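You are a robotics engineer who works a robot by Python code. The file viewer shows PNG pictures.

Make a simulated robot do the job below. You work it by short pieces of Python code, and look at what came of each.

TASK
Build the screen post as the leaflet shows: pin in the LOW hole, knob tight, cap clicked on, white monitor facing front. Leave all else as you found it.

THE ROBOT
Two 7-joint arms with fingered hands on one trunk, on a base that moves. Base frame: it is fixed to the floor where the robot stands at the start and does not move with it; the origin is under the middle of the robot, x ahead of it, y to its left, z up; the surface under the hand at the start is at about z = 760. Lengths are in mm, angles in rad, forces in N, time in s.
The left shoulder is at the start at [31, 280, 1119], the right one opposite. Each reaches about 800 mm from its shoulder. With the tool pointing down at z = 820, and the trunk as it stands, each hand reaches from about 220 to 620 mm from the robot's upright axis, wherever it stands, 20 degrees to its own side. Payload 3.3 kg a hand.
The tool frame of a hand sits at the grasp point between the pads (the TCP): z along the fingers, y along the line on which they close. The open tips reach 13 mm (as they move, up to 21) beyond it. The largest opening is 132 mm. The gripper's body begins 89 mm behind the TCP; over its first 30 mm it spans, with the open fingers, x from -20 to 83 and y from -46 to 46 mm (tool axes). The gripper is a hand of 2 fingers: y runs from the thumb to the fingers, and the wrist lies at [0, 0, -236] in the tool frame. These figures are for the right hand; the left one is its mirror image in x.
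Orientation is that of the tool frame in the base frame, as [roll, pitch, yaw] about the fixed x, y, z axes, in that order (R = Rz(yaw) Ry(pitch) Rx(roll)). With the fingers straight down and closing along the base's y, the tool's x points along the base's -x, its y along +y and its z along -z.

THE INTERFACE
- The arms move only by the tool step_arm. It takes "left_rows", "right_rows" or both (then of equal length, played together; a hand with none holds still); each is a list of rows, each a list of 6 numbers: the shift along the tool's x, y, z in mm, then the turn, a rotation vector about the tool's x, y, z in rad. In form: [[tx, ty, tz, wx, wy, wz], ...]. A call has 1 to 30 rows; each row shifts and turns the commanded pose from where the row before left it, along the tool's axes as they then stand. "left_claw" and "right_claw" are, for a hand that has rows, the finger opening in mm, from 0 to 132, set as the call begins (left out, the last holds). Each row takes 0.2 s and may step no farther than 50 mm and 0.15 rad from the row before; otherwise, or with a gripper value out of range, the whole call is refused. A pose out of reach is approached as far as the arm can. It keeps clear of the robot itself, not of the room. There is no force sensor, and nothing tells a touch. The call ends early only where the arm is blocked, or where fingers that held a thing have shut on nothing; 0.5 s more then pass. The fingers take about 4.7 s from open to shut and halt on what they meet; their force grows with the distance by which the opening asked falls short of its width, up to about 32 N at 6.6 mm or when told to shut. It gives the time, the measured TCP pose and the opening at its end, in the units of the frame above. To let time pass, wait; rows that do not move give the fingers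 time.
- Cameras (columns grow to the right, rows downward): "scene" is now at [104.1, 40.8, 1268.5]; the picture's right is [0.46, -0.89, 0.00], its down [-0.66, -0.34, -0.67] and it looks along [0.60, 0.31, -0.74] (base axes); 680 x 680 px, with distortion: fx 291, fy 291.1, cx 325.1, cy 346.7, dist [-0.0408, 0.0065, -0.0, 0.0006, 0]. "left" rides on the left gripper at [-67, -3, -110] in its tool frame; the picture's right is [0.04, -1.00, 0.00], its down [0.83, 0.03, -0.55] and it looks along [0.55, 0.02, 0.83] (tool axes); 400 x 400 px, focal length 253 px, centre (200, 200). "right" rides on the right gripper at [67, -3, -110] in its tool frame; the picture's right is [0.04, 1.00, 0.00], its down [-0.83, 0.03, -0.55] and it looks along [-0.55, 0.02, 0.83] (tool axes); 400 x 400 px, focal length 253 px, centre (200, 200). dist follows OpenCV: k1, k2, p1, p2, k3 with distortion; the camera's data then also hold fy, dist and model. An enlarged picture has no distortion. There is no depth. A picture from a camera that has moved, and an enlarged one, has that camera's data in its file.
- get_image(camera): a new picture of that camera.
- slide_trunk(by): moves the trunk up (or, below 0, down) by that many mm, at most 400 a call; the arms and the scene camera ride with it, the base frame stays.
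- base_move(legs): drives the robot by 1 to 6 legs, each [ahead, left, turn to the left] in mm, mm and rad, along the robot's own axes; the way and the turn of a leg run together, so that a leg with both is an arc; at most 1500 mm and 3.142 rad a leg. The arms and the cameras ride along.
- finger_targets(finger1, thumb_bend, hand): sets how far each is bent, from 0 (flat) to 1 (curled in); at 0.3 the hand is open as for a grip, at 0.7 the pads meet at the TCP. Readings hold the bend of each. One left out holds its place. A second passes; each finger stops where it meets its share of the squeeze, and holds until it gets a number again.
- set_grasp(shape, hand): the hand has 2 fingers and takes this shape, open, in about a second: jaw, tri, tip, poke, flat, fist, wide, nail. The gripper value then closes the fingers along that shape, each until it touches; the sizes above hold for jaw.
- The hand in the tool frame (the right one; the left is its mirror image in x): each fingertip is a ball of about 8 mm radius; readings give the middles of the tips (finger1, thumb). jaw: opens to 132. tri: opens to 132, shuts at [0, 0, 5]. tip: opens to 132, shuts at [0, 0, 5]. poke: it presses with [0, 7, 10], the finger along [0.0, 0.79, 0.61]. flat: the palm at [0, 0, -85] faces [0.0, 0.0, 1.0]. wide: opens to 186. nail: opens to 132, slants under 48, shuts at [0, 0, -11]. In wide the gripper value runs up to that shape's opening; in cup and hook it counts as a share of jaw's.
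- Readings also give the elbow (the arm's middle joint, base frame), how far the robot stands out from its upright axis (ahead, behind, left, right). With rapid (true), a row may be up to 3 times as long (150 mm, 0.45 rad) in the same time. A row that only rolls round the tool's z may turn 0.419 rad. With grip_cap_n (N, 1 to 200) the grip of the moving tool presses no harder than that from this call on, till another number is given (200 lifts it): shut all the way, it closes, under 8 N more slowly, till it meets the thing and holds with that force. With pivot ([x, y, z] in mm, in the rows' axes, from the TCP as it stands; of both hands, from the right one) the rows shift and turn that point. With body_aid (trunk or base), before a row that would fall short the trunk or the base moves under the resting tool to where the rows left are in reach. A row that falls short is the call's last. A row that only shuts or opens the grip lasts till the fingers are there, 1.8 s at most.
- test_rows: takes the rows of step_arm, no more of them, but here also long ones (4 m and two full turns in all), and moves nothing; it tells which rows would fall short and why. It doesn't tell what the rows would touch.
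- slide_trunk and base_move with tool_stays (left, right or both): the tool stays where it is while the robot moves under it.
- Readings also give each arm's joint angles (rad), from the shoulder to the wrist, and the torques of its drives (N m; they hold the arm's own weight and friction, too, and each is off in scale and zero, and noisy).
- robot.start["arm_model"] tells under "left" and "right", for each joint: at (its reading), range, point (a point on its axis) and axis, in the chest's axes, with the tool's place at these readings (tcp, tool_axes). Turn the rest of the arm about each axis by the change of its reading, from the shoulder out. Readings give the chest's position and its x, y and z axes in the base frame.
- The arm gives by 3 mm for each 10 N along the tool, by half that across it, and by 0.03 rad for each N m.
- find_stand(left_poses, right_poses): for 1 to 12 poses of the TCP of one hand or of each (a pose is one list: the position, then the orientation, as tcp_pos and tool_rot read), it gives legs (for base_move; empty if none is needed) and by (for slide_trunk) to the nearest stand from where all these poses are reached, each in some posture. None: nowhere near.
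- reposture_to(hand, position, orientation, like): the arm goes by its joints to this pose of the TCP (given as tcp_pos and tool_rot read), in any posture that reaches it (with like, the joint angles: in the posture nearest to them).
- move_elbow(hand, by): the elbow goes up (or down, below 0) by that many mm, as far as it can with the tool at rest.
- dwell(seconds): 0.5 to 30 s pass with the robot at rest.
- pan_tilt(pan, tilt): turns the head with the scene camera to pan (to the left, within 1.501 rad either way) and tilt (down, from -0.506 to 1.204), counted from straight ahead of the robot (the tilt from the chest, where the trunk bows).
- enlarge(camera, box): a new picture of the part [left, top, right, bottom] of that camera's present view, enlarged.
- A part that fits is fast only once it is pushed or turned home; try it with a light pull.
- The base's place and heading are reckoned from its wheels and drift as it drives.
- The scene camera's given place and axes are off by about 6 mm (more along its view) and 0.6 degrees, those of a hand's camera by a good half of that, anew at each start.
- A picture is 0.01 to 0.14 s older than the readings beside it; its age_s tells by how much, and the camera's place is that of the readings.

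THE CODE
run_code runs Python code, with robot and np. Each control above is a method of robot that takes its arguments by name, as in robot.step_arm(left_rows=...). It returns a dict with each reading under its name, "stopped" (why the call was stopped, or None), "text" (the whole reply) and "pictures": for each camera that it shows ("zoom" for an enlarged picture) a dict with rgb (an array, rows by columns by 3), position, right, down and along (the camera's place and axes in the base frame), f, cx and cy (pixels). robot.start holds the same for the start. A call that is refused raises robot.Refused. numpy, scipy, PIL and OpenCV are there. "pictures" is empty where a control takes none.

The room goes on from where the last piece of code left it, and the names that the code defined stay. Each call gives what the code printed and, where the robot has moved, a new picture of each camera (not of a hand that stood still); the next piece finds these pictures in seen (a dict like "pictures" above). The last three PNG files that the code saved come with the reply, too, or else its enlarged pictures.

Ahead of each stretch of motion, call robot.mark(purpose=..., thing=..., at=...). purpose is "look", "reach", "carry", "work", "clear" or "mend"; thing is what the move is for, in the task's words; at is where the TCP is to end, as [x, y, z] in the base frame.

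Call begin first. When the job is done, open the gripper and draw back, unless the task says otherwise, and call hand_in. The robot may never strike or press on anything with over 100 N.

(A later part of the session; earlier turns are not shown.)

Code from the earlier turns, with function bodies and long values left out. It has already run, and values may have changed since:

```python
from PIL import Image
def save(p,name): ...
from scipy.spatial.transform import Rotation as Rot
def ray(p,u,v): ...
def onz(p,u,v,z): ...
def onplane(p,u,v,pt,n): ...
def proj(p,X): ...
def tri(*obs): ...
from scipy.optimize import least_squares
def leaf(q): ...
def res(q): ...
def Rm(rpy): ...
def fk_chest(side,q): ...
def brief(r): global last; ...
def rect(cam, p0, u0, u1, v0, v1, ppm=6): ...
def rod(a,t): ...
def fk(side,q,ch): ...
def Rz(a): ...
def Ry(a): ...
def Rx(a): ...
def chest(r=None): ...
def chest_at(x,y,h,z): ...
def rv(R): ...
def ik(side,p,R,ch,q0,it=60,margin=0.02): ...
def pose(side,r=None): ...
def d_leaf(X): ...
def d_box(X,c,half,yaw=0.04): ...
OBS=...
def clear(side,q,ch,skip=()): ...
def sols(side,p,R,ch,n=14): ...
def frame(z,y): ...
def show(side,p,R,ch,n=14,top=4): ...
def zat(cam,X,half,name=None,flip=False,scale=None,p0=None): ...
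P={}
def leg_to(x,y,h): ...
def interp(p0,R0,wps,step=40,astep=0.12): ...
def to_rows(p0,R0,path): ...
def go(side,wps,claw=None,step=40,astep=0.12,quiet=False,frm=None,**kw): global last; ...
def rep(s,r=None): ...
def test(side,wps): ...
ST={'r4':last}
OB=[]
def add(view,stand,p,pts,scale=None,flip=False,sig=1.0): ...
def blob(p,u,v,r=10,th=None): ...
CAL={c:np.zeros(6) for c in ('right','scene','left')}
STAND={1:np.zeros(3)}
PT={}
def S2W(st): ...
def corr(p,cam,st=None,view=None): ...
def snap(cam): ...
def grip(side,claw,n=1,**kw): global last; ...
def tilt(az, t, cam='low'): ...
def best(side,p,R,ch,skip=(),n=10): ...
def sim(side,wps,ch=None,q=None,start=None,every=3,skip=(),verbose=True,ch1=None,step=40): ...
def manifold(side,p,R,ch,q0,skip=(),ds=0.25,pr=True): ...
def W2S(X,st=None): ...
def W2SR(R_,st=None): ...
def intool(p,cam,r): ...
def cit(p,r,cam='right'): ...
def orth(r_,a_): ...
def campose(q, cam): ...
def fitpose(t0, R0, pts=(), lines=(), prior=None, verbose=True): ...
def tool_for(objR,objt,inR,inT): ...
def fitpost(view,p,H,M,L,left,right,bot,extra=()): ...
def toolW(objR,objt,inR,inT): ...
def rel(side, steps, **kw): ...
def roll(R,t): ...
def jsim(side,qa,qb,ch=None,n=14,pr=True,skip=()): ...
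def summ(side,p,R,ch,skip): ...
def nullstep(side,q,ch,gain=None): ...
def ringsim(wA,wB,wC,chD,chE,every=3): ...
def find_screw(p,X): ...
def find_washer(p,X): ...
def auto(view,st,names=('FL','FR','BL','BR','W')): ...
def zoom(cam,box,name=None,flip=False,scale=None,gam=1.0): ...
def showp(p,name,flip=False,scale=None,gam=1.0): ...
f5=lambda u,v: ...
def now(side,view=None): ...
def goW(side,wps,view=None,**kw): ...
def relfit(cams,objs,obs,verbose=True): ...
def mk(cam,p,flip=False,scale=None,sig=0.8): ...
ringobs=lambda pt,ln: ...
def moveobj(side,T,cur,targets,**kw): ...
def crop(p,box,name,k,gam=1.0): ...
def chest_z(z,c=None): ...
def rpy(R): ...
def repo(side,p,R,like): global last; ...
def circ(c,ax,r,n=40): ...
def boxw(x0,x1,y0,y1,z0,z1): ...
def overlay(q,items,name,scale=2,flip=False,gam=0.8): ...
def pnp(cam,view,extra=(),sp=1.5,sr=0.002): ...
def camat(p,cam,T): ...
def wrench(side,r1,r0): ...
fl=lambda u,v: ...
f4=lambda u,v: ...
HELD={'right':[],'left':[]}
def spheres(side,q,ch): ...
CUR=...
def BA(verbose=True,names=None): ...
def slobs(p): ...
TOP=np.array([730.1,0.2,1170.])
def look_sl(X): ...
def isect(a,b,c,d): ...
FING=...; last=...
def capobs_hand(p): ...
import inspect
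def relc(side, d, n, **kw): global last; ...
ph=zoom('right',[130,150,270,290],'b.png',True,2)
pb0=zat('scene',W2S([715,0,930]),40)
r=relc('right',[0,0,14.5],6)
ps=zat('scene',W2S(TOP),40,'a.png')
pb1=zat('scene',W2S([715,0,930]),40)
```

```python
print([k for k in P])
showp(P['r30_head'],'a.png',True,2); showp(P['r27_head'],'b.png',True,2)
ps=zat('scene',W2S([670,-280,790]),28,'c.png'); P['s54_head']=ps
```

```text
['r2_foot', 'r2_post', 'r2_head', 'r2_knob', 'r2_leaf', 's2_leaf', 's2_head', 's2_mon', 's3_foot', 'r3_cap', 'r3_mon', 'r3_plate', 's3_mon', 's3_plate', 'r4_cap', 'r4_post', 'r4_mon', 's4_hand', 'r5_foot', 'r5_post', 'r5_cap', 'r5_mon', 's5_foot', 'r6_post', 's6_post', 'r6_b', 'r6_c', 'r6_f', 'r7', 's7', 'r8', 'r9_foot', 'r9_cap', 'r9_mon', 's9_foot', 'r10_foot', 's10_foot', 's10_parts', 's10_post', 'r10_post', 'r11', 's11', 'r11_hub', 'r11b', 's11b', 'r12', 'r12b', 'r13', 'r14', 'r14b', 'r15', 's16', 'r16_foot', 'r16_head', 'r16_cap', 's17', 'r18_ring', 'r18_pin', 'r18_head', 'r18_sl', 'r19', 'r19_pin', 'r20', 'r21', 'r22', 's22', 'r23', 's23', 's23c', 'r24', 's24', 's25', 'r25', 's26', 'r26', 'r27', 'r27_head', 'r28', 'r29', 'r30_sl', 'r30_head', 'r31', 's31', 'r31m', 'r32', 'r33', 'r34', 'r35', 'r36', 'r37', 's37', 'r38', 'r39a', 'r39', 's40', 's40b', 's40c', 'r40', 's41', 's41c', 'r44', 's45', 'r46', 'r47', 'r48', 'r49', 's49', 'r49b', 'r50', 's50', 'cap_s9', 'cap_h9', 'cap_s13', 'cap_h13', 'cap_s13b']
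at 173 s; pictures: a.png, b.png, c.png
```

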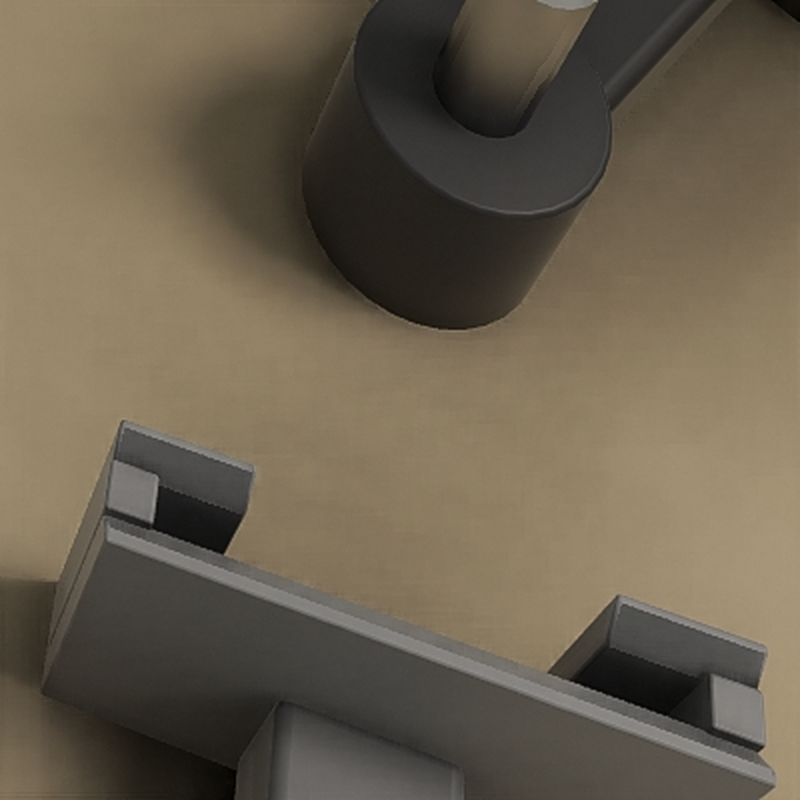

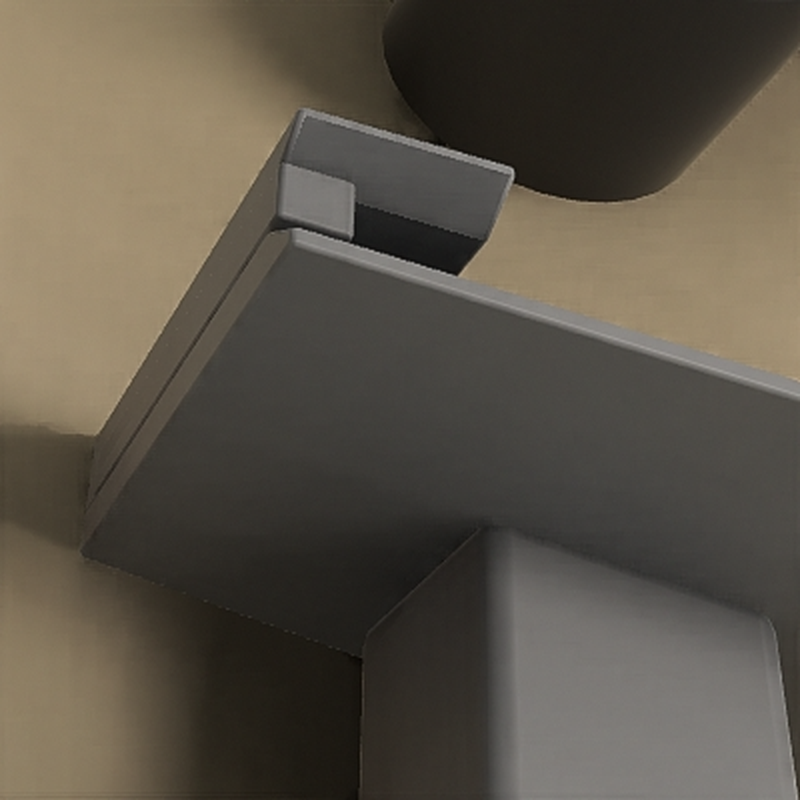

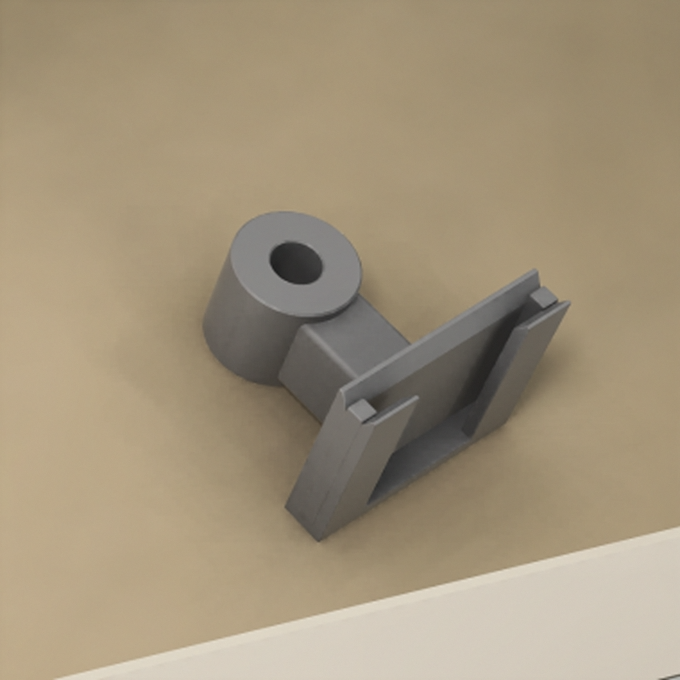

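```python
showp(P['r16_head'],'a.png',True,2); showp(P['r18_head'],'b.png',True,2)
crop(P['s54_head'],[180,190,600,560],'c.png',2.5,0.8)
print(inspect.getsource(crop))
print({o[0]:o[2] for o in OB})
print(PT)
```

```text
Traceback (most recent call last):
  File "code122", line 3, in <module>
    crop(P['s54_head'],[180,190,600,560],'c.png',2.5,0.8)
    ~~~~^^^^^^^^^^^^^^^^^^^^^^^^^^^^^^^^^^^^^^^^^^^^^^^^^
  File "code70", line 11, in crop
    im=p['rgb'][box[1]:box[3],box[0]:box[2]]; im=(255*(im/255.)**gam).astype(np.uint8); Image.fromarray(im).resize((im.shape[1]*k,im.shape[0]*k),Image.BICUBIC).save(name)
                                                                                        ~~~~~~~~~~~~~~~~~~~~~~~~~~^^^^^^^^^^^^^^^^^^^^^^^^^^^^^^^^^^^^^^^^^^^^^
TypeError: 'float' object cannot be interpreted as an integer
at 173 s; pictures: a.png, b.png
```

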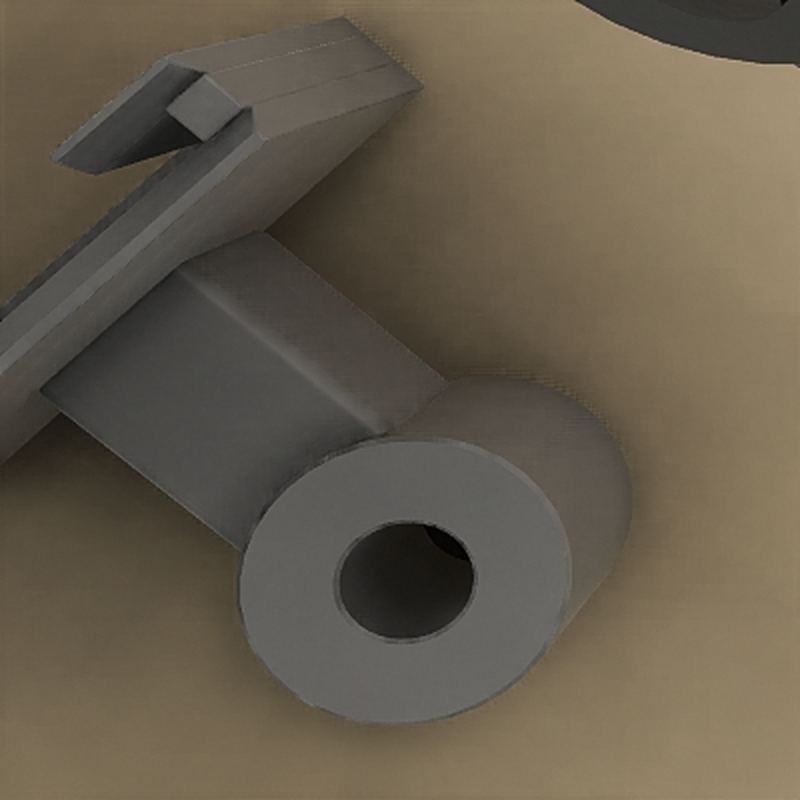

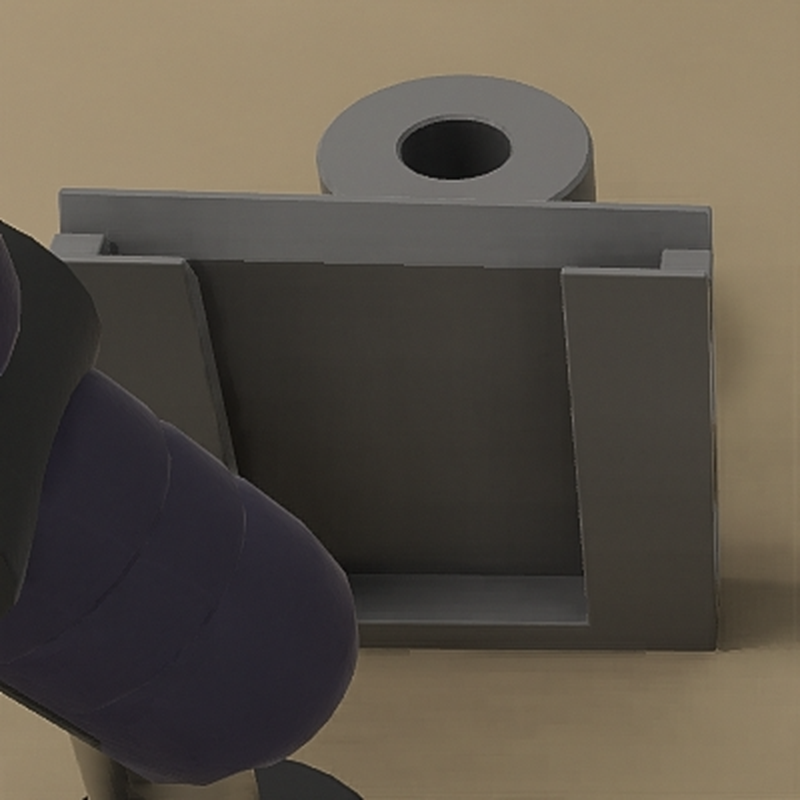

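```python
crop(P['s54_head'],[180,190,600,560],'c.png',3,0.8)
print({o[0]:o[2] for o in OB})
print({k:v.round(1) for k,v in PT.items()})
print(STAND, CAL)
```

```text
{'r2': 0, 's2': 0, 's3': 1, 'r4': 1, 'r5': 1, 's5': 1, 's4': 1, 'r6': 1, 's6': 1, 'r9': 1, 'r10': 2, 's10': 2, 's1': 0, 'r11': 2, 'r12': 2, 'r14': 2, 'r15': 2, 's16': 2, 'r16': 2, 'r17': 3, 's17': 3, 'r18': 3, 'r19': 3, 'r31': 3, 'r32': 3, 'r33': 3, 'r34': 3, 'r35': 3, 'r30': 3, 's40': 4, 'r40': 4, 's45': 4, 'r44': 4, 'r49': 4}
{'BL': array([768.6,  50.5, 773.3]), 'BR': array([770.7, -49.6, 773.3]), 'FL': array([688.6,  48.8, 773.3]), 'FR': array([690.7, -51.3, 773.3]), 'H': array([842.9,  36.6, 788.5]), 'L': array([838.6, 146.6, 788.5]), 'M': array([840.8,  91.6, 788.5]), 'W': array([714.7, 157.2, 764.9]), 'iBL': array([743.2,  20.2, 818.1]), 'kBL': array([745. ,  22.1, 820.4]), 'kBR': array([746.1, -22.1, 820.4]), 'kFL': array([713. ,  21.3, 820.4]), 'kFR': array([714.1, -22.9, 820.4]), 't4a': array([ 708.6,    9.9, 1193.5]), 't4b': array([ 797.7,   16.4, 1190.1]), 't6a': array([798.5,  31.2, 819.8]), 't6b': array([887.3,  33.8, 819.9]), 'TR': array([ 481.6, -218.8, 1025. ]), 'hub': array([ 691.2, -277.7,  796.1]), 'piv': array([ 568.8, -310.9,  847.9]), 'hH': array([ 715.3,   -0.4, 1015.2]), 'hL': array([715.4,  -0.7, 905.2]), 'hM': array([715.3,  -0.5, 960.2]), 'top': array([ 729.9,    0.3, 1169.6]), 'g1': array([ 480.2, -407.9,  774.7]), 'g2': array([ 484.4, -376.9,  774.7]), 'g3': array([ 527.2, -382.8,  774.8]), 'g4': array([ 523.3, -413.7,  774.8]), 'ptip': array([ 638.8, -423.5,  767.8]), 'v1': array([ 456.1, -304.1,  830.1]), 'v2': array([ 466.8, -263.2,  830.1]), 'v3': array([ 495.3, -270.3,  830.1]), 'v4': array([ 485.3, -311.4,  830.1]), 'top2': array([ 730.2,    0.3, 1169.5])}
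{1: array([0., 0., 0.]), 0: array([ 0.205, -8.342, -0.015]), 2: array([ 0.854, -2.136, -0.003]), 3: array([ 1.206, -1.131, -0.002]), 4: array([ 1.065, -1.334, -0.005])} {'right': array([-0.48 , -1.768, -0.906,  0.002,  0.003,  0.007]), 'scene': array([-0.689, -2.187,  1.448,  0.001,  0.003,  0.008]), 'left': array([-0.,  0.,  0.,  0., -0., -0.])}
at 173 s; pictures: c.png
```

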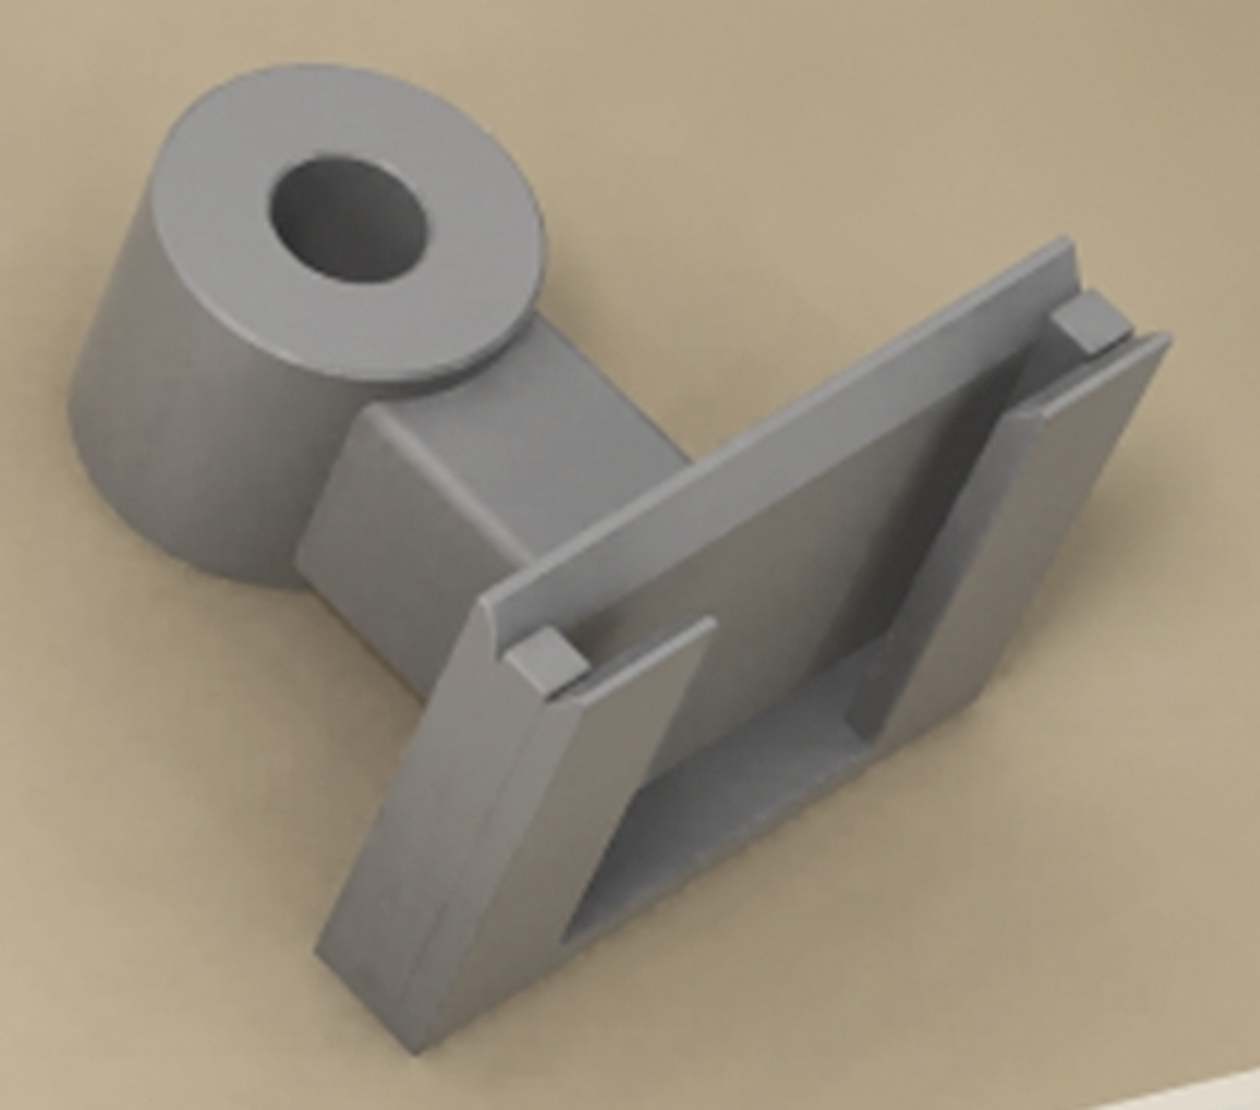

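```python
HP0=dict(W=38,xb=-42,xs1=-46,xs2=-52,xf=-56,H=58,Hs=54,wi=32,wl=21,hn1=31,hn0=5,wn=11,hf=4,hh=36)
def hpts(d):
    g=lambda k:d[k]; o={'hole':(0,0,d['hh'])}
    for s,n in((1,'+'),(-1,'-')):
        o['bt'+n]=(d['xb'],s*d['W'],d['H']); o['ft'+n]=(d['xf'],s*d['W'],d['H']); o['lt'+n]=(d['xf'],s*d['wl'],d['H'])
        o['bb'+n]=(d['xb'],s*d['W'],0); o['fb'+n]=(d['xf'],s*d['W'],0)
        o['1W'+n]=(d['xs1'],s*d['W'],d['Hs']); o['1i'+n]=(d['xs1'],s*d['wi'],d['Hs']); o['2W'+n]=(d['xs2'],s*d['W'],d['Hs']); o['2i'+n]=(d['xs2'],s*d['wi'],d['Hs'])
        o['fl'+n]=(d['xf'],s*d['wl'],d['hf']); o['fl2'+n]=(d['xs2'],s*d['wl'],d['hf'])
        o['nt'+n]=(d['xb'],s*d['wn'],d['hn1']); o['nb'+n]=(d['xb'],s*d['wn'],d['hn0'])
        xh=-np.sqrt(16**2-d['wn']**2); o['ht'+n]=(xh,s*d['wn'],d['hn1']); o['hb'+n]=(xh,s*d['wn'],d['hn0'])
    return {k:np.array(v,float) for k,v in o.items()}
v1={'hole':(348,218),'bt+':(482,595),'bt-':(1065,235),'ft+':(586,703),'ft-':(1173,337),'lt+':(718,622),'lt-':(1045,417),'bb+':(315,950),'fb+':(416,1055),'fb-':(975,700),'1W+':(503,652),'1i+':(548,624),'2i+':(591,667),'2W+':(546,697),'1i-':(1049,314),'1W-':(1092,288),'2W-':(1135,329),'2i-':(1092,356),'fl+':(563,944),'fl-':(873,745),'fl2-':(843,719),'ht+':(370,406),'hb+':(295,562),'ht-':(538,310)}
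v1={k:(180+u/3,190+v/3) for k,(u,v) in v1.items()}
fl=lambda d:{k:(400-u/2,400-v/2) for k,(u,v) in d.items()}
v2=fl({'hole':(455,148),'bt+':(60,189),'bt-':(712,207),'ft-':(709,276),'lt-':(562,272),'lt+':(184,263),'fb-':(716,650),'fl-':(588,624),'1i-':(663,250),'1W-':(713,251),'1i+':(104,235),'1W+':(55,234)})
v3=fl({'hole':(405,581),'bt+':(263,137),'ft+':(167,57),'lt+':(52,158),'bb+':(423,87),'fb+':(345,17),'2W+':(205,73),'1W+':(243,108),'1i+':(204,141),'2i+':(166,107),'nt+':(183,262),'nt-':(40,392),'nb+':(265,231)})
v4=fl({'ft-':(122,421),'lt-':(256,467),'lt+':(618,596),'ft+':(768,648),'bb-':(42,692),'2W-':(113,460),'2i-':(159,475),'1i-':(154,528),'1W-':(106,512),'2i+':(709,673),'2W+':(762,690),'1W+':(765,749),'1i+':(710,731)})
VV=[(corr(P['s54_head'],'scene',4),v1),(corr(P['r18_head'],'right',3,'r18'),v2),(corr(P['r16_head'],'right',2,'r16'),v3),(corr(P['r30_head'],'right',3,'r30'),v4)]
def adj(p,e):
    q=dict(p); q['position']=p['position']+e[:3]; R=Rot.from_rotvec(e[3:]).as_matrix()
    for k in('right','down','along'): q[k]=R@p[k]
    return q
ks=list(HP0)
def f(x):
    d=dict(zip(ks,x[:len(ks)])); pp=hpts(d); t=np.array([*x[len(ks):len(ks)+2],760]); R=Rz(x[len(ks)+2]); r=[]
    for i,(q,ob) in enumerate(VV):
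        e=x[len(ks)+3+6*i:][:6]; q=adj(q,e)
        for k,uv in ob.items(): r+=list((proj(q,t+R@pp[k])-uv)/0.8)
        r+=list(e/np.array([1,1,1,.003,.003,.003]))
    return np.array(r)
s=least_squares(f,np.r_[[HP0[k] for k in ks],691,-278,0.33,np.zeros(24)],loss='soft_l1',f_scale=2,x_scale='jac')
HP=dict(zip(ks,s.x[:len(ks)])); print({k:round(v,2) for k,v in HP.items()},s.x[len(ks):len(ks)+3],np.sqrt(np.mean(s.fun**2)),np.abs(s.fun).max()); print(s.x[len(ks)+3:].reshape(-1,6).round(3))
HT=np.array([*s.x[len(ks):len(ks)+2],760]); HYAW=s.x[len(ks)+2]
BA(names=['pv'])
```

```text
code124:11: RuntimeWarning: invalid value encountered in sqrt
  xh=-np.sqrt(16**2-d['wn']**2); o['ht'+n]=(xh,s*d['wn'],d['hn1']); o['hb'+n]=(xh,s*d['wn'],d['hn0'])
{'W': np.float64(35.99), 'xb': np.float64(-43.97), 'xs1': np.float64(-48.18), 'xs2': np.float64(-53.66), 'xf': np.float64(-57.04), 'H': np.float64(59.61), 'Hs': np.float64(56.46), 'wi': np.float64(30.67), 'wl': np.float64(20.15), 'hn1': np.float64(30.12), 'hn0': np.float64(3.35), 'wn': np.float64(10.15), 'hf': np.float64(5.04), 'hh': np.float64(36.41)} [ 689.831 -278.109    0.337] 1.2893040513346379 7.030980998962377
[[-0.965 -0.354  0.842 -0.     0.001  0.002]
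 [ 0.521  0.644 -1.328 -0.    -0.001  0.001]
 [ 1.245 -0.253 -1.524 -0.001  0.002 -0.006]
 [-0.737 -0.013 -1.081 -0.002 -0.    -0.001]]
right [-0.537 -1.889 -0.891  0.002  0.003  0.007]
scene [-1.031 -2.431  1.415  0.001  0.003  0.008]
left [ 0. -0. -0. -0. -0.  0.]
{1: array([0., 0., 0.]), 0: array([ 0.198, -8.522, -0.015]), 2: array([ 0.858, -2.147, -0.003]), 3: array([ 1.239, -1.094, -0.002]), 4: array([ 0.504, -2.831, -0.006])}
pv [632.5  -2.2 996.8] [0.7 0.7 0.9]
rms 0.4 [('s10', 'kBR', array([-1.1, -2.5]))]
at 173 s; pictures: none, as the robot has not moved
```

```python
HP.update(W=36,xb=-44,xs1=-48.1,xs2=-53.6,xf=-57,H=59.6,Hs=56.3,wi=30.7,wl=20.1,hn1=30,hn0=3.5,wn=10,hf=5,hh=36)
HPT=hpts(HP); PV=np.array([632.5,-2.2,997.])
print({k:(v if not callable(v) else 'fn') for k,v in OBS.items()}); print(HELD,FING)
G=HT+Rz(HYAW)@[-26.5,0,27]; RG=tilt(np.degrees(HYAW),0); print(G)
FING[0]=50
q1,ok,w=sim('right',[(np.array([722,-60,1180.]),tilt(85,7)),(G+[0,0,260],RG)],skip=('head',))
for cz in (1380,1340,1300):
    print('chest',cz); ch=chest_z(cz)
    q2,ok,w=sim('right',[(G,RG)],ch=ch,q=q1,every=20,skip=('head','table'))
    q3,ok,w=sim('right',[(G+[0,0,100],RG),(np.array([612,-100,1030.]),tilt(6,0)),(PV+[-26.5,-0.6,35],tilt(1.3,0)),(PV+[-26.5,-0.6,-22],tilt(1.3,0))],ch=ch,q=q2,every=4,skip=('head','table'))
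```

```text
{'leaf': 'fn', 'rwall': 'fn', 'bwall': 'fn', 'table': 'fn', 'monitor': 'fn', 'socket': 'fn', 'post': 'fn', 'head': 'fn', 'strut': 'fn', 'slider': 'fn'}
{'right': [], 'left': []} [30]
[ 664.819 -286.864  787.   ]
0 [ 723.  -31. 1177.] True [ 1.93  0.82 -2.13  1.22 -1.27  0.4  -0.68] elb [ 540. -167. 1506.] (6, 'post', 'fing')
3 [ 711. -105. 1153.] True [ 1.95  1.02 -2.19  1.33 -1.25  0.32 -0.49] elb [ 521. -220. 1494.] (72, 'post', 'fing')
6 [ 693. -173. 1114.] True [ 1.9   1.17 -2.22  1.35 -1.21  0.23 -0.27] elb [ 501. -257. 1472.] (129, 'post', 'fing')
9 [ 676. -241. 1074.] True [ 1.8   1.27 -2.24  1.26 -1.13  0.21 -0.09] elb [ 484. -279. 1452.] (168, 'leaf', 'fing')
11 [ 665. -287. 1047.] True [ 1.69  1.3  -2.25  1.15 -1.06  0.25  0.03] elb [ 479. -285. 1439.] (161, 'leaf', 'fing')
worst (6, 'post', 'fing') n 12
chest 1380
0 [ 665. -287.  942.] True [ 1.53  1.24 -2.27  1.08 -0.89  0.3   0.09] elb [ 489. -272. 1356.] (124, 'leaf', 'cam')
4 [ 665. -287.  787.] False [ 0.86  0.8  -2.56  0.43 -0.03  0.67  0.73] elb [ 485. -197. 1222.] (91, 'leaf', 'fore')
worst (91, 'leaf', 'fore') n 5
0 [ 657. -286.  824.] True [ 1.09  0.92 -2.56  0.72 -0.21  0.55  0.56] elb [ 505. -214. 1271.] (122, 'strut', 'cam')
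4 [ 650. -233.  928.] True [ 1.63  1.2  -2.43  1.32 -0.79  0.2   0.39] elb [ 496. -265. 1365.] (80, 'leaf', 'cam')
8 [ 620. -127. 1010.] True [ 1.84  1.2  -2.22  1.77 -1.16  0.01  0.87] elb [ 497. -264. 1396.] (51, 'slider', 'fing')
12 [ 606.   -3. 1032.] True [ 1.8   0.87 -2.11  1.85 -1.19  0.04  1.38] elb [ 542. -178. 1412.] (18, 'slider', 'fing')
14 [606.  -3. 975.] True [ 1.65  0.83 -2.14  1.75 -1.06 -0.04  1.33] elb [ 548. -166. 1381.] (-1, 'slider', 'fing')
worst (-1, 'slider', 'fing') n 15
chest 1340
0 [ 664. -287.  902.] True [ 1.53  1.24 -2.27  1.09 -0.89  0.3   0.09] elb [ 490. -272. 1316.] (121, 'leaf', 'cam')
3 [ 665. -287.  787.] True [ 0.99  0.91 -2.24  0.57 -0.47  0.57  0.28] elb [ 500. -210. 1216.] (104, 'leaf', 'fore')
worst (104, 'leaf', 'fore') n 4
0 [ 665. -287.  820.] True [ 1.16  1.04 -2.24  0.8  -0.59  0.45  0.21] elb [ 504. -234. 1256.] (127, 'strut', 'cam')
4 [ 650. -233.  928.] True [ 1.67  1.3  -2.21  1.38 -1.03  0.12  0.3 ] elb [ 480. -284. 1332.] (80, 'leaf', 'cam')
8 [ 620. -127. 1010.] True [ 1.88  1.25 -2.07  1.82 -1.34  0.04  0.87] elb [ 490. -273. 1361.] (51, 'slider', 'fing')
12 [ 606.   -3. 1032.] True [ 1.91  0.88 -2.09  1.89 -1.27  0.12  1.41] elb [ 537. -184. 1394.] (18, 'slider', 'fing')
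14 [606.  -3. 975.] True [ 1.78  0.85 -2.15  1.83 -1.13  0.02  1.38] elb [ 544. -174. 1366.] (-1, 'slider', 'fing')
worst (-1, 'slider', 'fing') n 15
chest 1300
0 [ 664. -287.  862.] True [ 1.54  1.24 -2.27  1.09 -0.89  0.3   0.09] elb [ 490. -272. 1276.] (125, 'leaf', 'cam')
2 [ 665. -287.  787.] True [ 1.2   1.06 -2.25  0.84 -0.61  0.44  0.21] elb [ 504. -238. 1223.] (114, 'leaf', 'fore')
worst (114, 'leaf', 'fore') n 3
0 [ 665. -287.  820.] True [ 1.36  1.15 -2.28  0.98 -0.72  0.37  0.16] elb [ 499. -255. 1251.] (127, 'strut', 'cam')
4 [ 650. -233.  928.] True [ 1.84  1.35 -2.22  1.44 -1.19  0.1   0.29] elb [ 471. -294. 1305.] (80, 'leaf', 'cam')
8 [ 620. -127. 1010.] True [ 2.06  1.25 -2.13  1.85 -1.43  0.11  0.89] elb [ 485. -275. 1340.] (51, 'slider', 'fing')
12 [ 606.   -3. 1032.] True [ 2.1   0.86 -2.19  1.93 -1.27  0.24  1.44] elb [ 528. -184. 1388.] (18, 'slider', 'fing')
14 [606.  -3. 975.] True [ 1.96  0.84 -2.24  1.89 -1.14  0.12  1.43] elb [ 538. -176. 1361.] (-1, 'slider', 'fing')
worst (-1, 'slider', 'fing') n 15
at 173 s; pictures: none, as the robot has not moved
```

```python
robot.mark(purpose='clear',thing='cap',at=[724,-60,1185])
r=grip('right',56)
robot.mark(purpose='reach',thing='head',at=W2S(G).round().tolist())
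r=goW('right',[(np.array([726,-25,1186.]),tilt(90,7.5),15),(np.array([722,-60,1185.]),tilt(84,7),25),(G+[0,0,255],RG)],claw=52)
r=robot.slide_trunk(by=-125); last=r; print(r['stopped'],r['chest position'])
r=goW('right',[(G+[0,0,70],RG,30)])
auto('r55',CUR); auto('s55',CUR)
ph=zat('right',W2S(HT+Rz(HYAW)@[-25,0,40]),90,'a.png',True); P['r55']=ph
ps=zat('scene',W2S([670,-280,815]),28,'b.png'); P['s55']=ps
```

```text
stop None w 55.3 [[0.5, 35.7, 4.6], [0.3, -35.2, 5.2]] [0.53, 0.53]
right t 178.1 [ 663.6 -287.2 1042.5] err [-1.2 -0.3  0.5] [0.003 0.    0.004] w 52.2 elb [476.0, -279.1, 1434.5] 
   q [1.602, 1.3, -2.145, 1.124, -1.07, 0.236, -0.003] tq [7.64, -1.39, 4.45, -2.02, -0.11, -0.01, -0.06] chest z 1445.9 (160, 'leaf', 'fing')
None [125.2, 159.1, 1321.1]
right t 181.0 [ 665.2 -286.4  855. ] err [ 0.4  0.5 -2. ] [ 0.005  0.005 -0.004] w 52.2 elb [481.8, -261.1, 1248.0] 
   q [0.967, 1.178, -1.396, 0.822, -1.131, 0.101, -0.232] tq [7.31, 8.45, 4.1, -1.15, 0.0, -0.05, -0.06] chest z 1320.0 (19, 'head', 'fing')
r55 found (mm off) {}
s55 found (mm off) {'FL': array([ 0.4, -0.2]), 'FR': array([0.6, 0. ]), 'BL': array([ 0.7, -0.2]), 'W': array([0.4, 0.4])}
at 181 s; pictures: scene, right, left, z.png, a.png, b.png
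```

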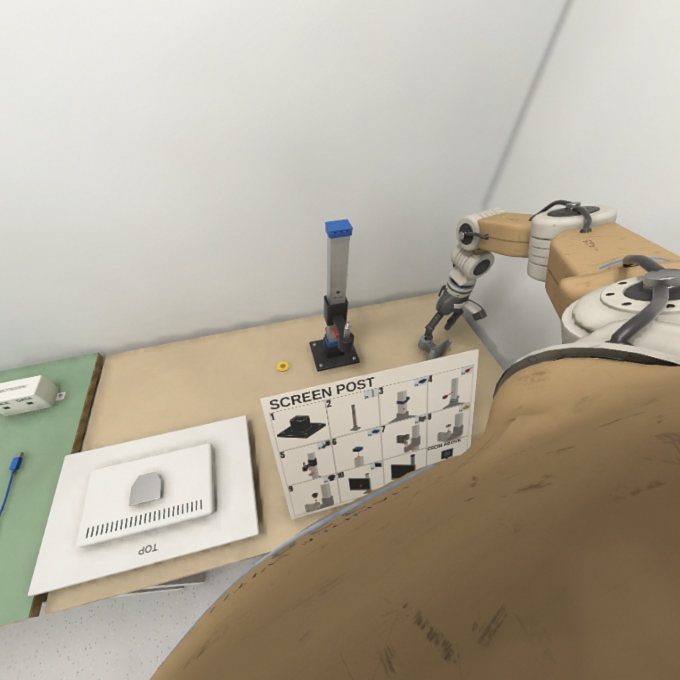

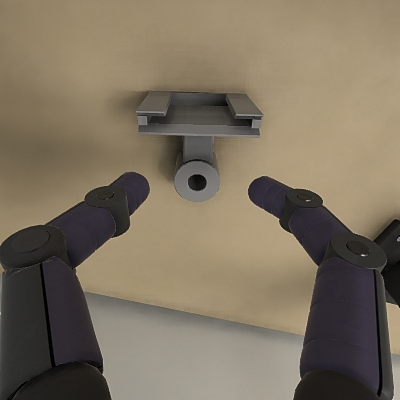

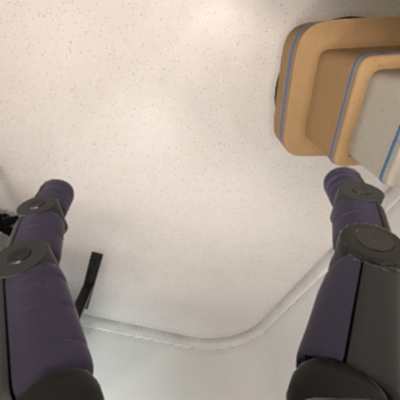

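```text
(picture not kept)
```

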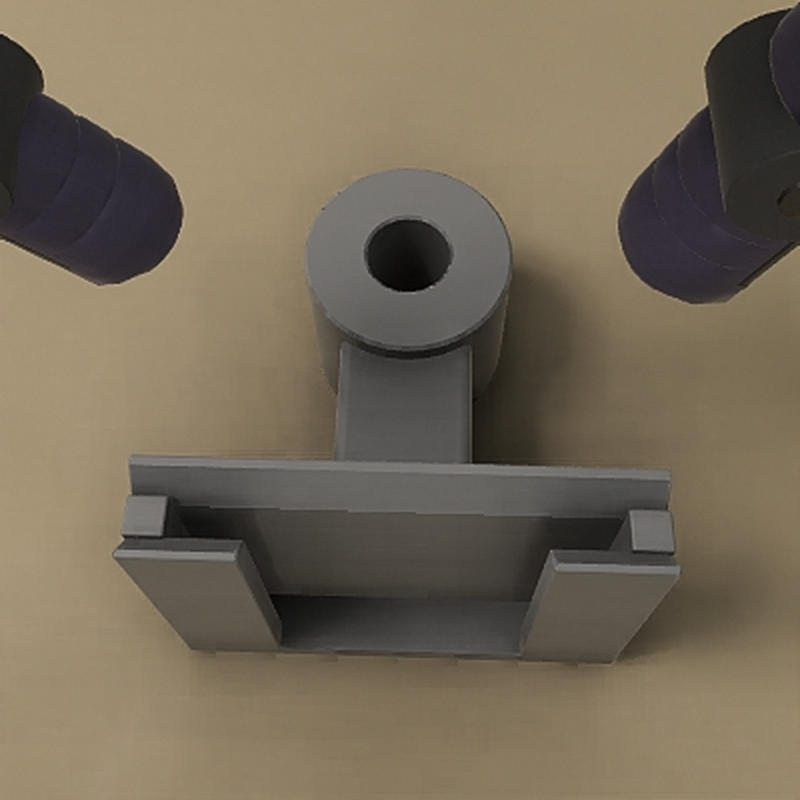

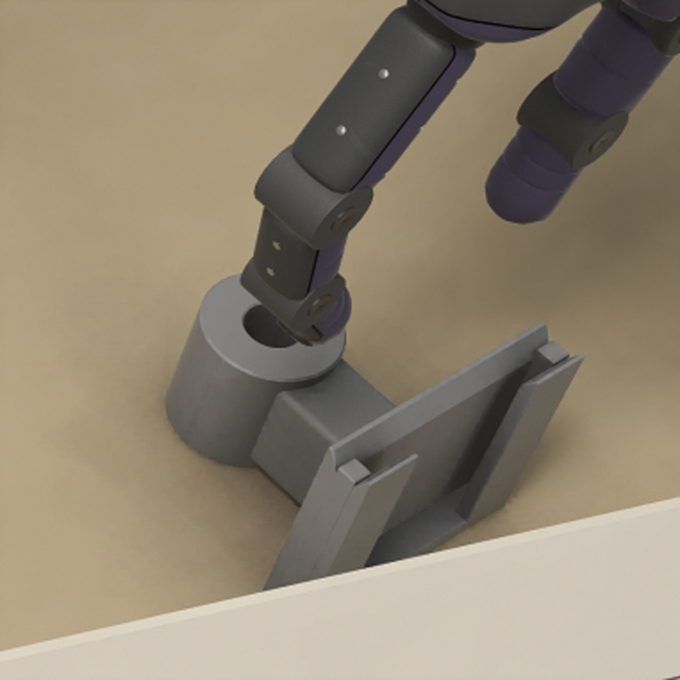

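```python
def headobs(p,d,cam='right',flip=True,scale=None):
    pt,ln=mk(cam,p,flip=flip,scale=scale); o=[]
    for k,uv in d.items(): o+=pt('head',HPT[k],uv)
    return o
obs=headobs(ph,{'hole':(408,253),'bt+':(130,455),'bt-':(671,471),'ft+':(112,556),'ft-':(680,572),'lt+':(236,559),'lt-':(556,568),'fb+':(192,650),'fb-':(611,663),'fl+':(281,646),'fl-':(521,653),'1W+':(126,495),'1i+':(168,496),'2i+':(164,536),'2W+':(121,535),'1i-':(629,509),'1W-':(672,510),'2W-':(675,551),'2i-':(632,550)})
O,T=relfit({'right':(2,.005)},{'head':(HT,Rz(HYAW),None)},obs)
print(T['right'][0],rv(T['right'][1]@RG.T))
q2,ok,w=sim('right',[(G,RG)],every=20,skip=('head','table'))
q3,ok,w=sim('right',[(G+[0,0,100],RG),(np.array([612,-100,1030.]),tilt(6,0)),(PV+[-26.5,-0.6,40],tilt(1.3,0)),(PV+[-26.5,-0.6,-22],tilt(1.3,0))],q=q2,every=2,skip=('head','table'))
test('right',[(W2S(G),W2SR(RG)),(W2S(G+[0,0,100]),RG),(np.array([612,-100,1030.]),tilt(6,0)),(PV+[-26.5,-0.6,40],tilt(1.3,0)),(PV+[-26.5,-0.6,-22],tilt(1.3,0))])
```

```text
big res [(0, ('right', 'head', 'p', [0.0, -4.0]))] rms 0.93
 cam right [ 0.608  0.326 -0.197  0.002  0.001 -0.   ]
[ 665.774 -285.822  854.861] [ 0.007  0.005 -0.004]
0 [ 665. -287.  822.] True [ 0.91  1.07 -1.44  0.66 -1.05  0.16 -0.27] elb [ 491. -244. 1222.] (128, 'strut', 'cam')
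1 [ 665. -287.  787.] True [ 0.89  0.88 -1.62  0.32 -0.94  0.37 -0.3 ] elb [ 501. -198. 1187.] (100, 'leaf', 'fore')
worst (100, 'leaf', 'fore') n 2
0 [ 665. -287.  820.] True [ 0.82  1.04 -1.16  0.57 -1.13  0.02 -0.42] elb [ 489. -241. 1211.] (127, 'leaf', 'fore')
2 [ 665. -287.  887.] True [ 0.85  1.23 -1.04  0.9  -1.3  -0.08 -0.28] elb [ 473. -279. 1249.] (121, 'leaf', 'cam')
4 [ 650. -233.  928.] True [ 0.86  1.31 -0.97  1.3  -1.42 -0.14  0.12] elb [ 463. -295. 1267.] (80, 'leaf', 'cam')
6 [ 635. -180.  969.] True [ 1.32  1.34 -1.43  1.6  -1.46 -0.07  0.51] elb [ 471. -293. 1299.] (76, 'leaf', 'cam')
8 [ 620. -127. 1010.] True [ 1.81  1.26 -1.89  1.81 -1.46  0.04  0.87] elb [ 487. -276. 1337.] (51, 'slider', 'fing')
10 [ 610.  -68. 1032.] True [ 1.96  1.09 -2.02  1.91 -1.41  0.12  1.17] elb [ 510. -240. 1366.] (18, 'slider', 'fing')
12 [ 606.   -3. 1037.] True [ 1.98  0.88 -2.07  1.9  -1.32  0.18  1.42] elb [ 532. -186. 1386.] (23, 'slider', 'fing')
14 [606.  -3. 975.] True [ 1.84  0.85 -2.15  1.85 -1.16  0.06  1.39] elb [ 541. -177. 1359.] (-1, 'slider', 'fing')
worst (-1, 'slider', 'fing') n 15
every row is in reach
right fingertips at the last pose, as now bent (base frame): [[605.0, 32.0, 969.0], [607.0, -36.0, 970.0]]
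at 181 s; pictures: scene
```

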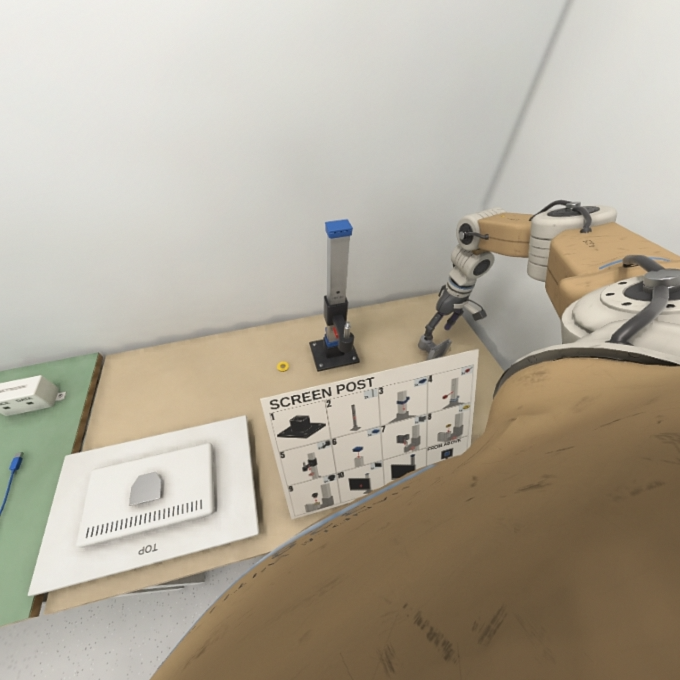

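```python
r=go('right',[(G+[0,0,20],RG,20),(G,RG,8)],frm=T['right'],claw=40)
t,R=now('right'); print(t-G,rv(R@RG.T))
ph=snap('right'); showp(ph,'a.png',True,2); P['r56']=ph
ps=zat('scene',W2S([670,-280,800]),28,'b.png'); P['s56']=ps
```

```text
right t 182.7 [ 664.8 -285.6  789.3] [-3.136, 0.002, -2.804] err [-0.   1.3  2.3] [-0.005 -0.004  0.001] w 39.4 elb [494.7, -203.9, 1194.7] 
   q [0.887, 0.908, -1.573, 0.367, -0.949, 0.33, -0.307] tq [9.01, 8.53, 1.81, -2.54, 0.0, -0.05, -0.05] chest [124.3, 160.1, 1320.0] (-20, 'head', 'fing')
[-0.634 -1.095  0.658] [-0.007 -0.004 -0.003]
at 183 s; pictures: scene, right, a.png, b.png
```

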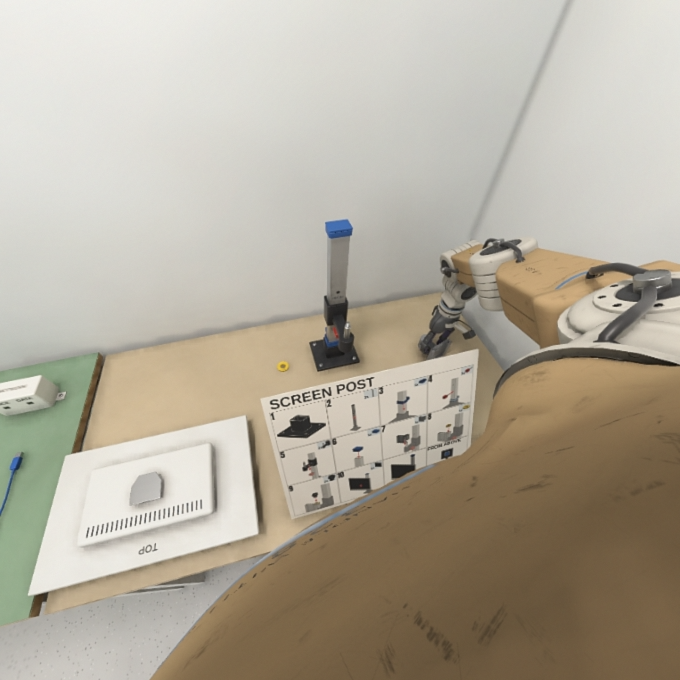

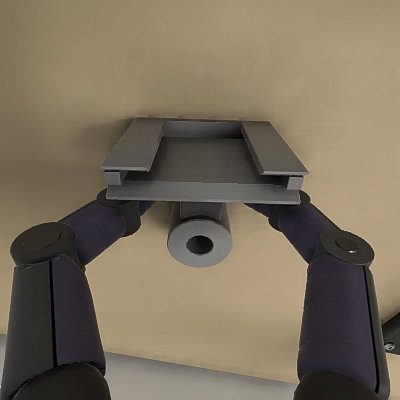

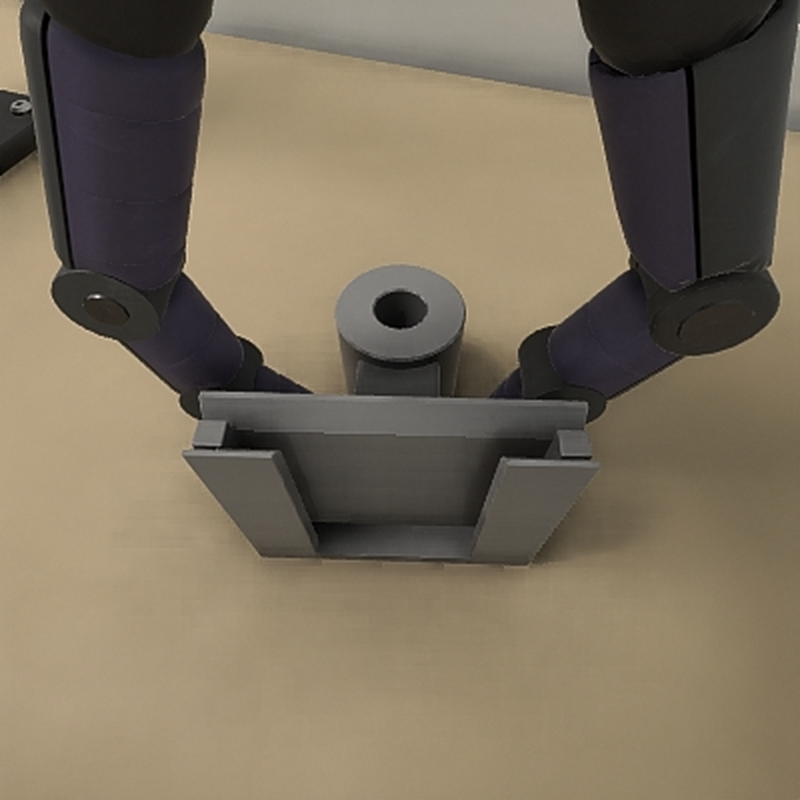

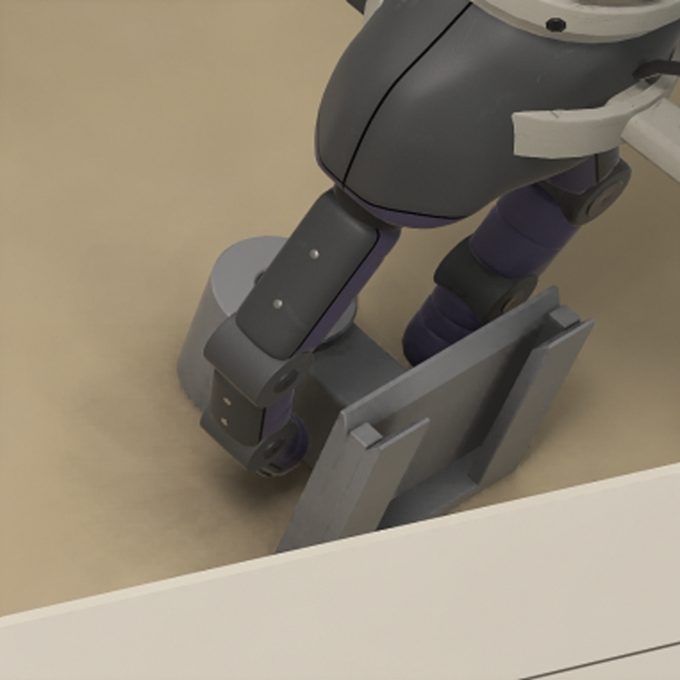

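```python
r=grip('right',0,grip_cap_n=200)
if 12<r['right_gripper_width']<24:
    robot.mark(purpose='carry',thing='head',at=W2S(PV+[-26.5,-0.6,-22]).round().tolist())
    r=goW('right',[(G+[0,0,20],RG,10),(G+[0,0,100],RG,30),(np.array([614,-110,1030.]),tilt(6,0),35),(PV+[-26.5,-30,42],tilt(1.3,0),25)])
    auto('r57',CUR); auto('s57',CUR)
    ph=zat('right',W2S(PV+[-25,-20,40]),110,'a.png',True); P['r57']=ph
    ps=zat('scene',W2S(PV+[-10,-15,10]),32,'b.png'); P['s57']=ps
```

```text
stop None w 17.5 [[-0.2, 17.5, 5.0], [0.1, -14.6, 4.5]] [0.65, 0.65]
right t 188.5 [ 606.   -33.2 1039. ] err [-0. -1.  0.] [-0.004  0.001  0.008] w 17.5 elb [517.0, -210.6, 1389.5] 
   q [2.042, 0.981, -2.128, 1.941, -1.33, 0.176, 1.337] tq [10.26, -3.56, 5.98, -1.49, -0.01, 0.0, -0.12] chest z 1319.6 (26, 'slider', 'fing')
r57 found (mm off) {}
s57 found (mm off) {'FL': array([ 0.5, -0.3]), 'FR': array([ 0.6, -0. ]), 'BL': array([ 0.7, -0.3]), 'W': array([0.4, 0.3])}
at 189 s; pictures: scene, right, z.png, a.png, b.png
```

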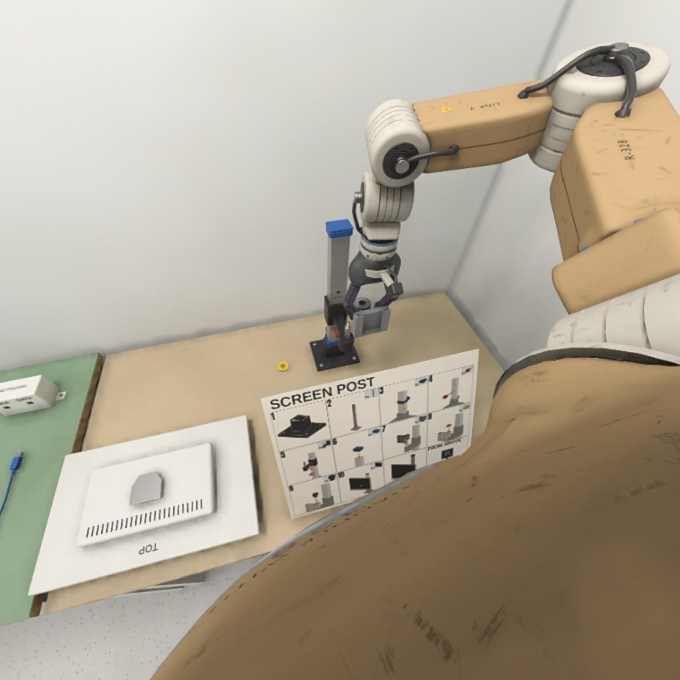

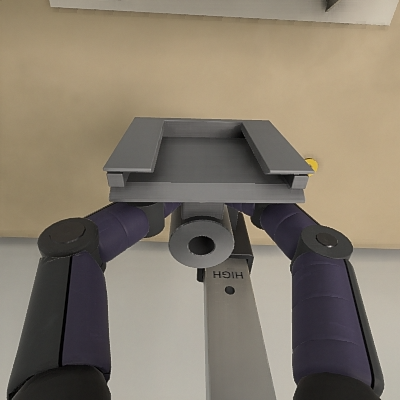

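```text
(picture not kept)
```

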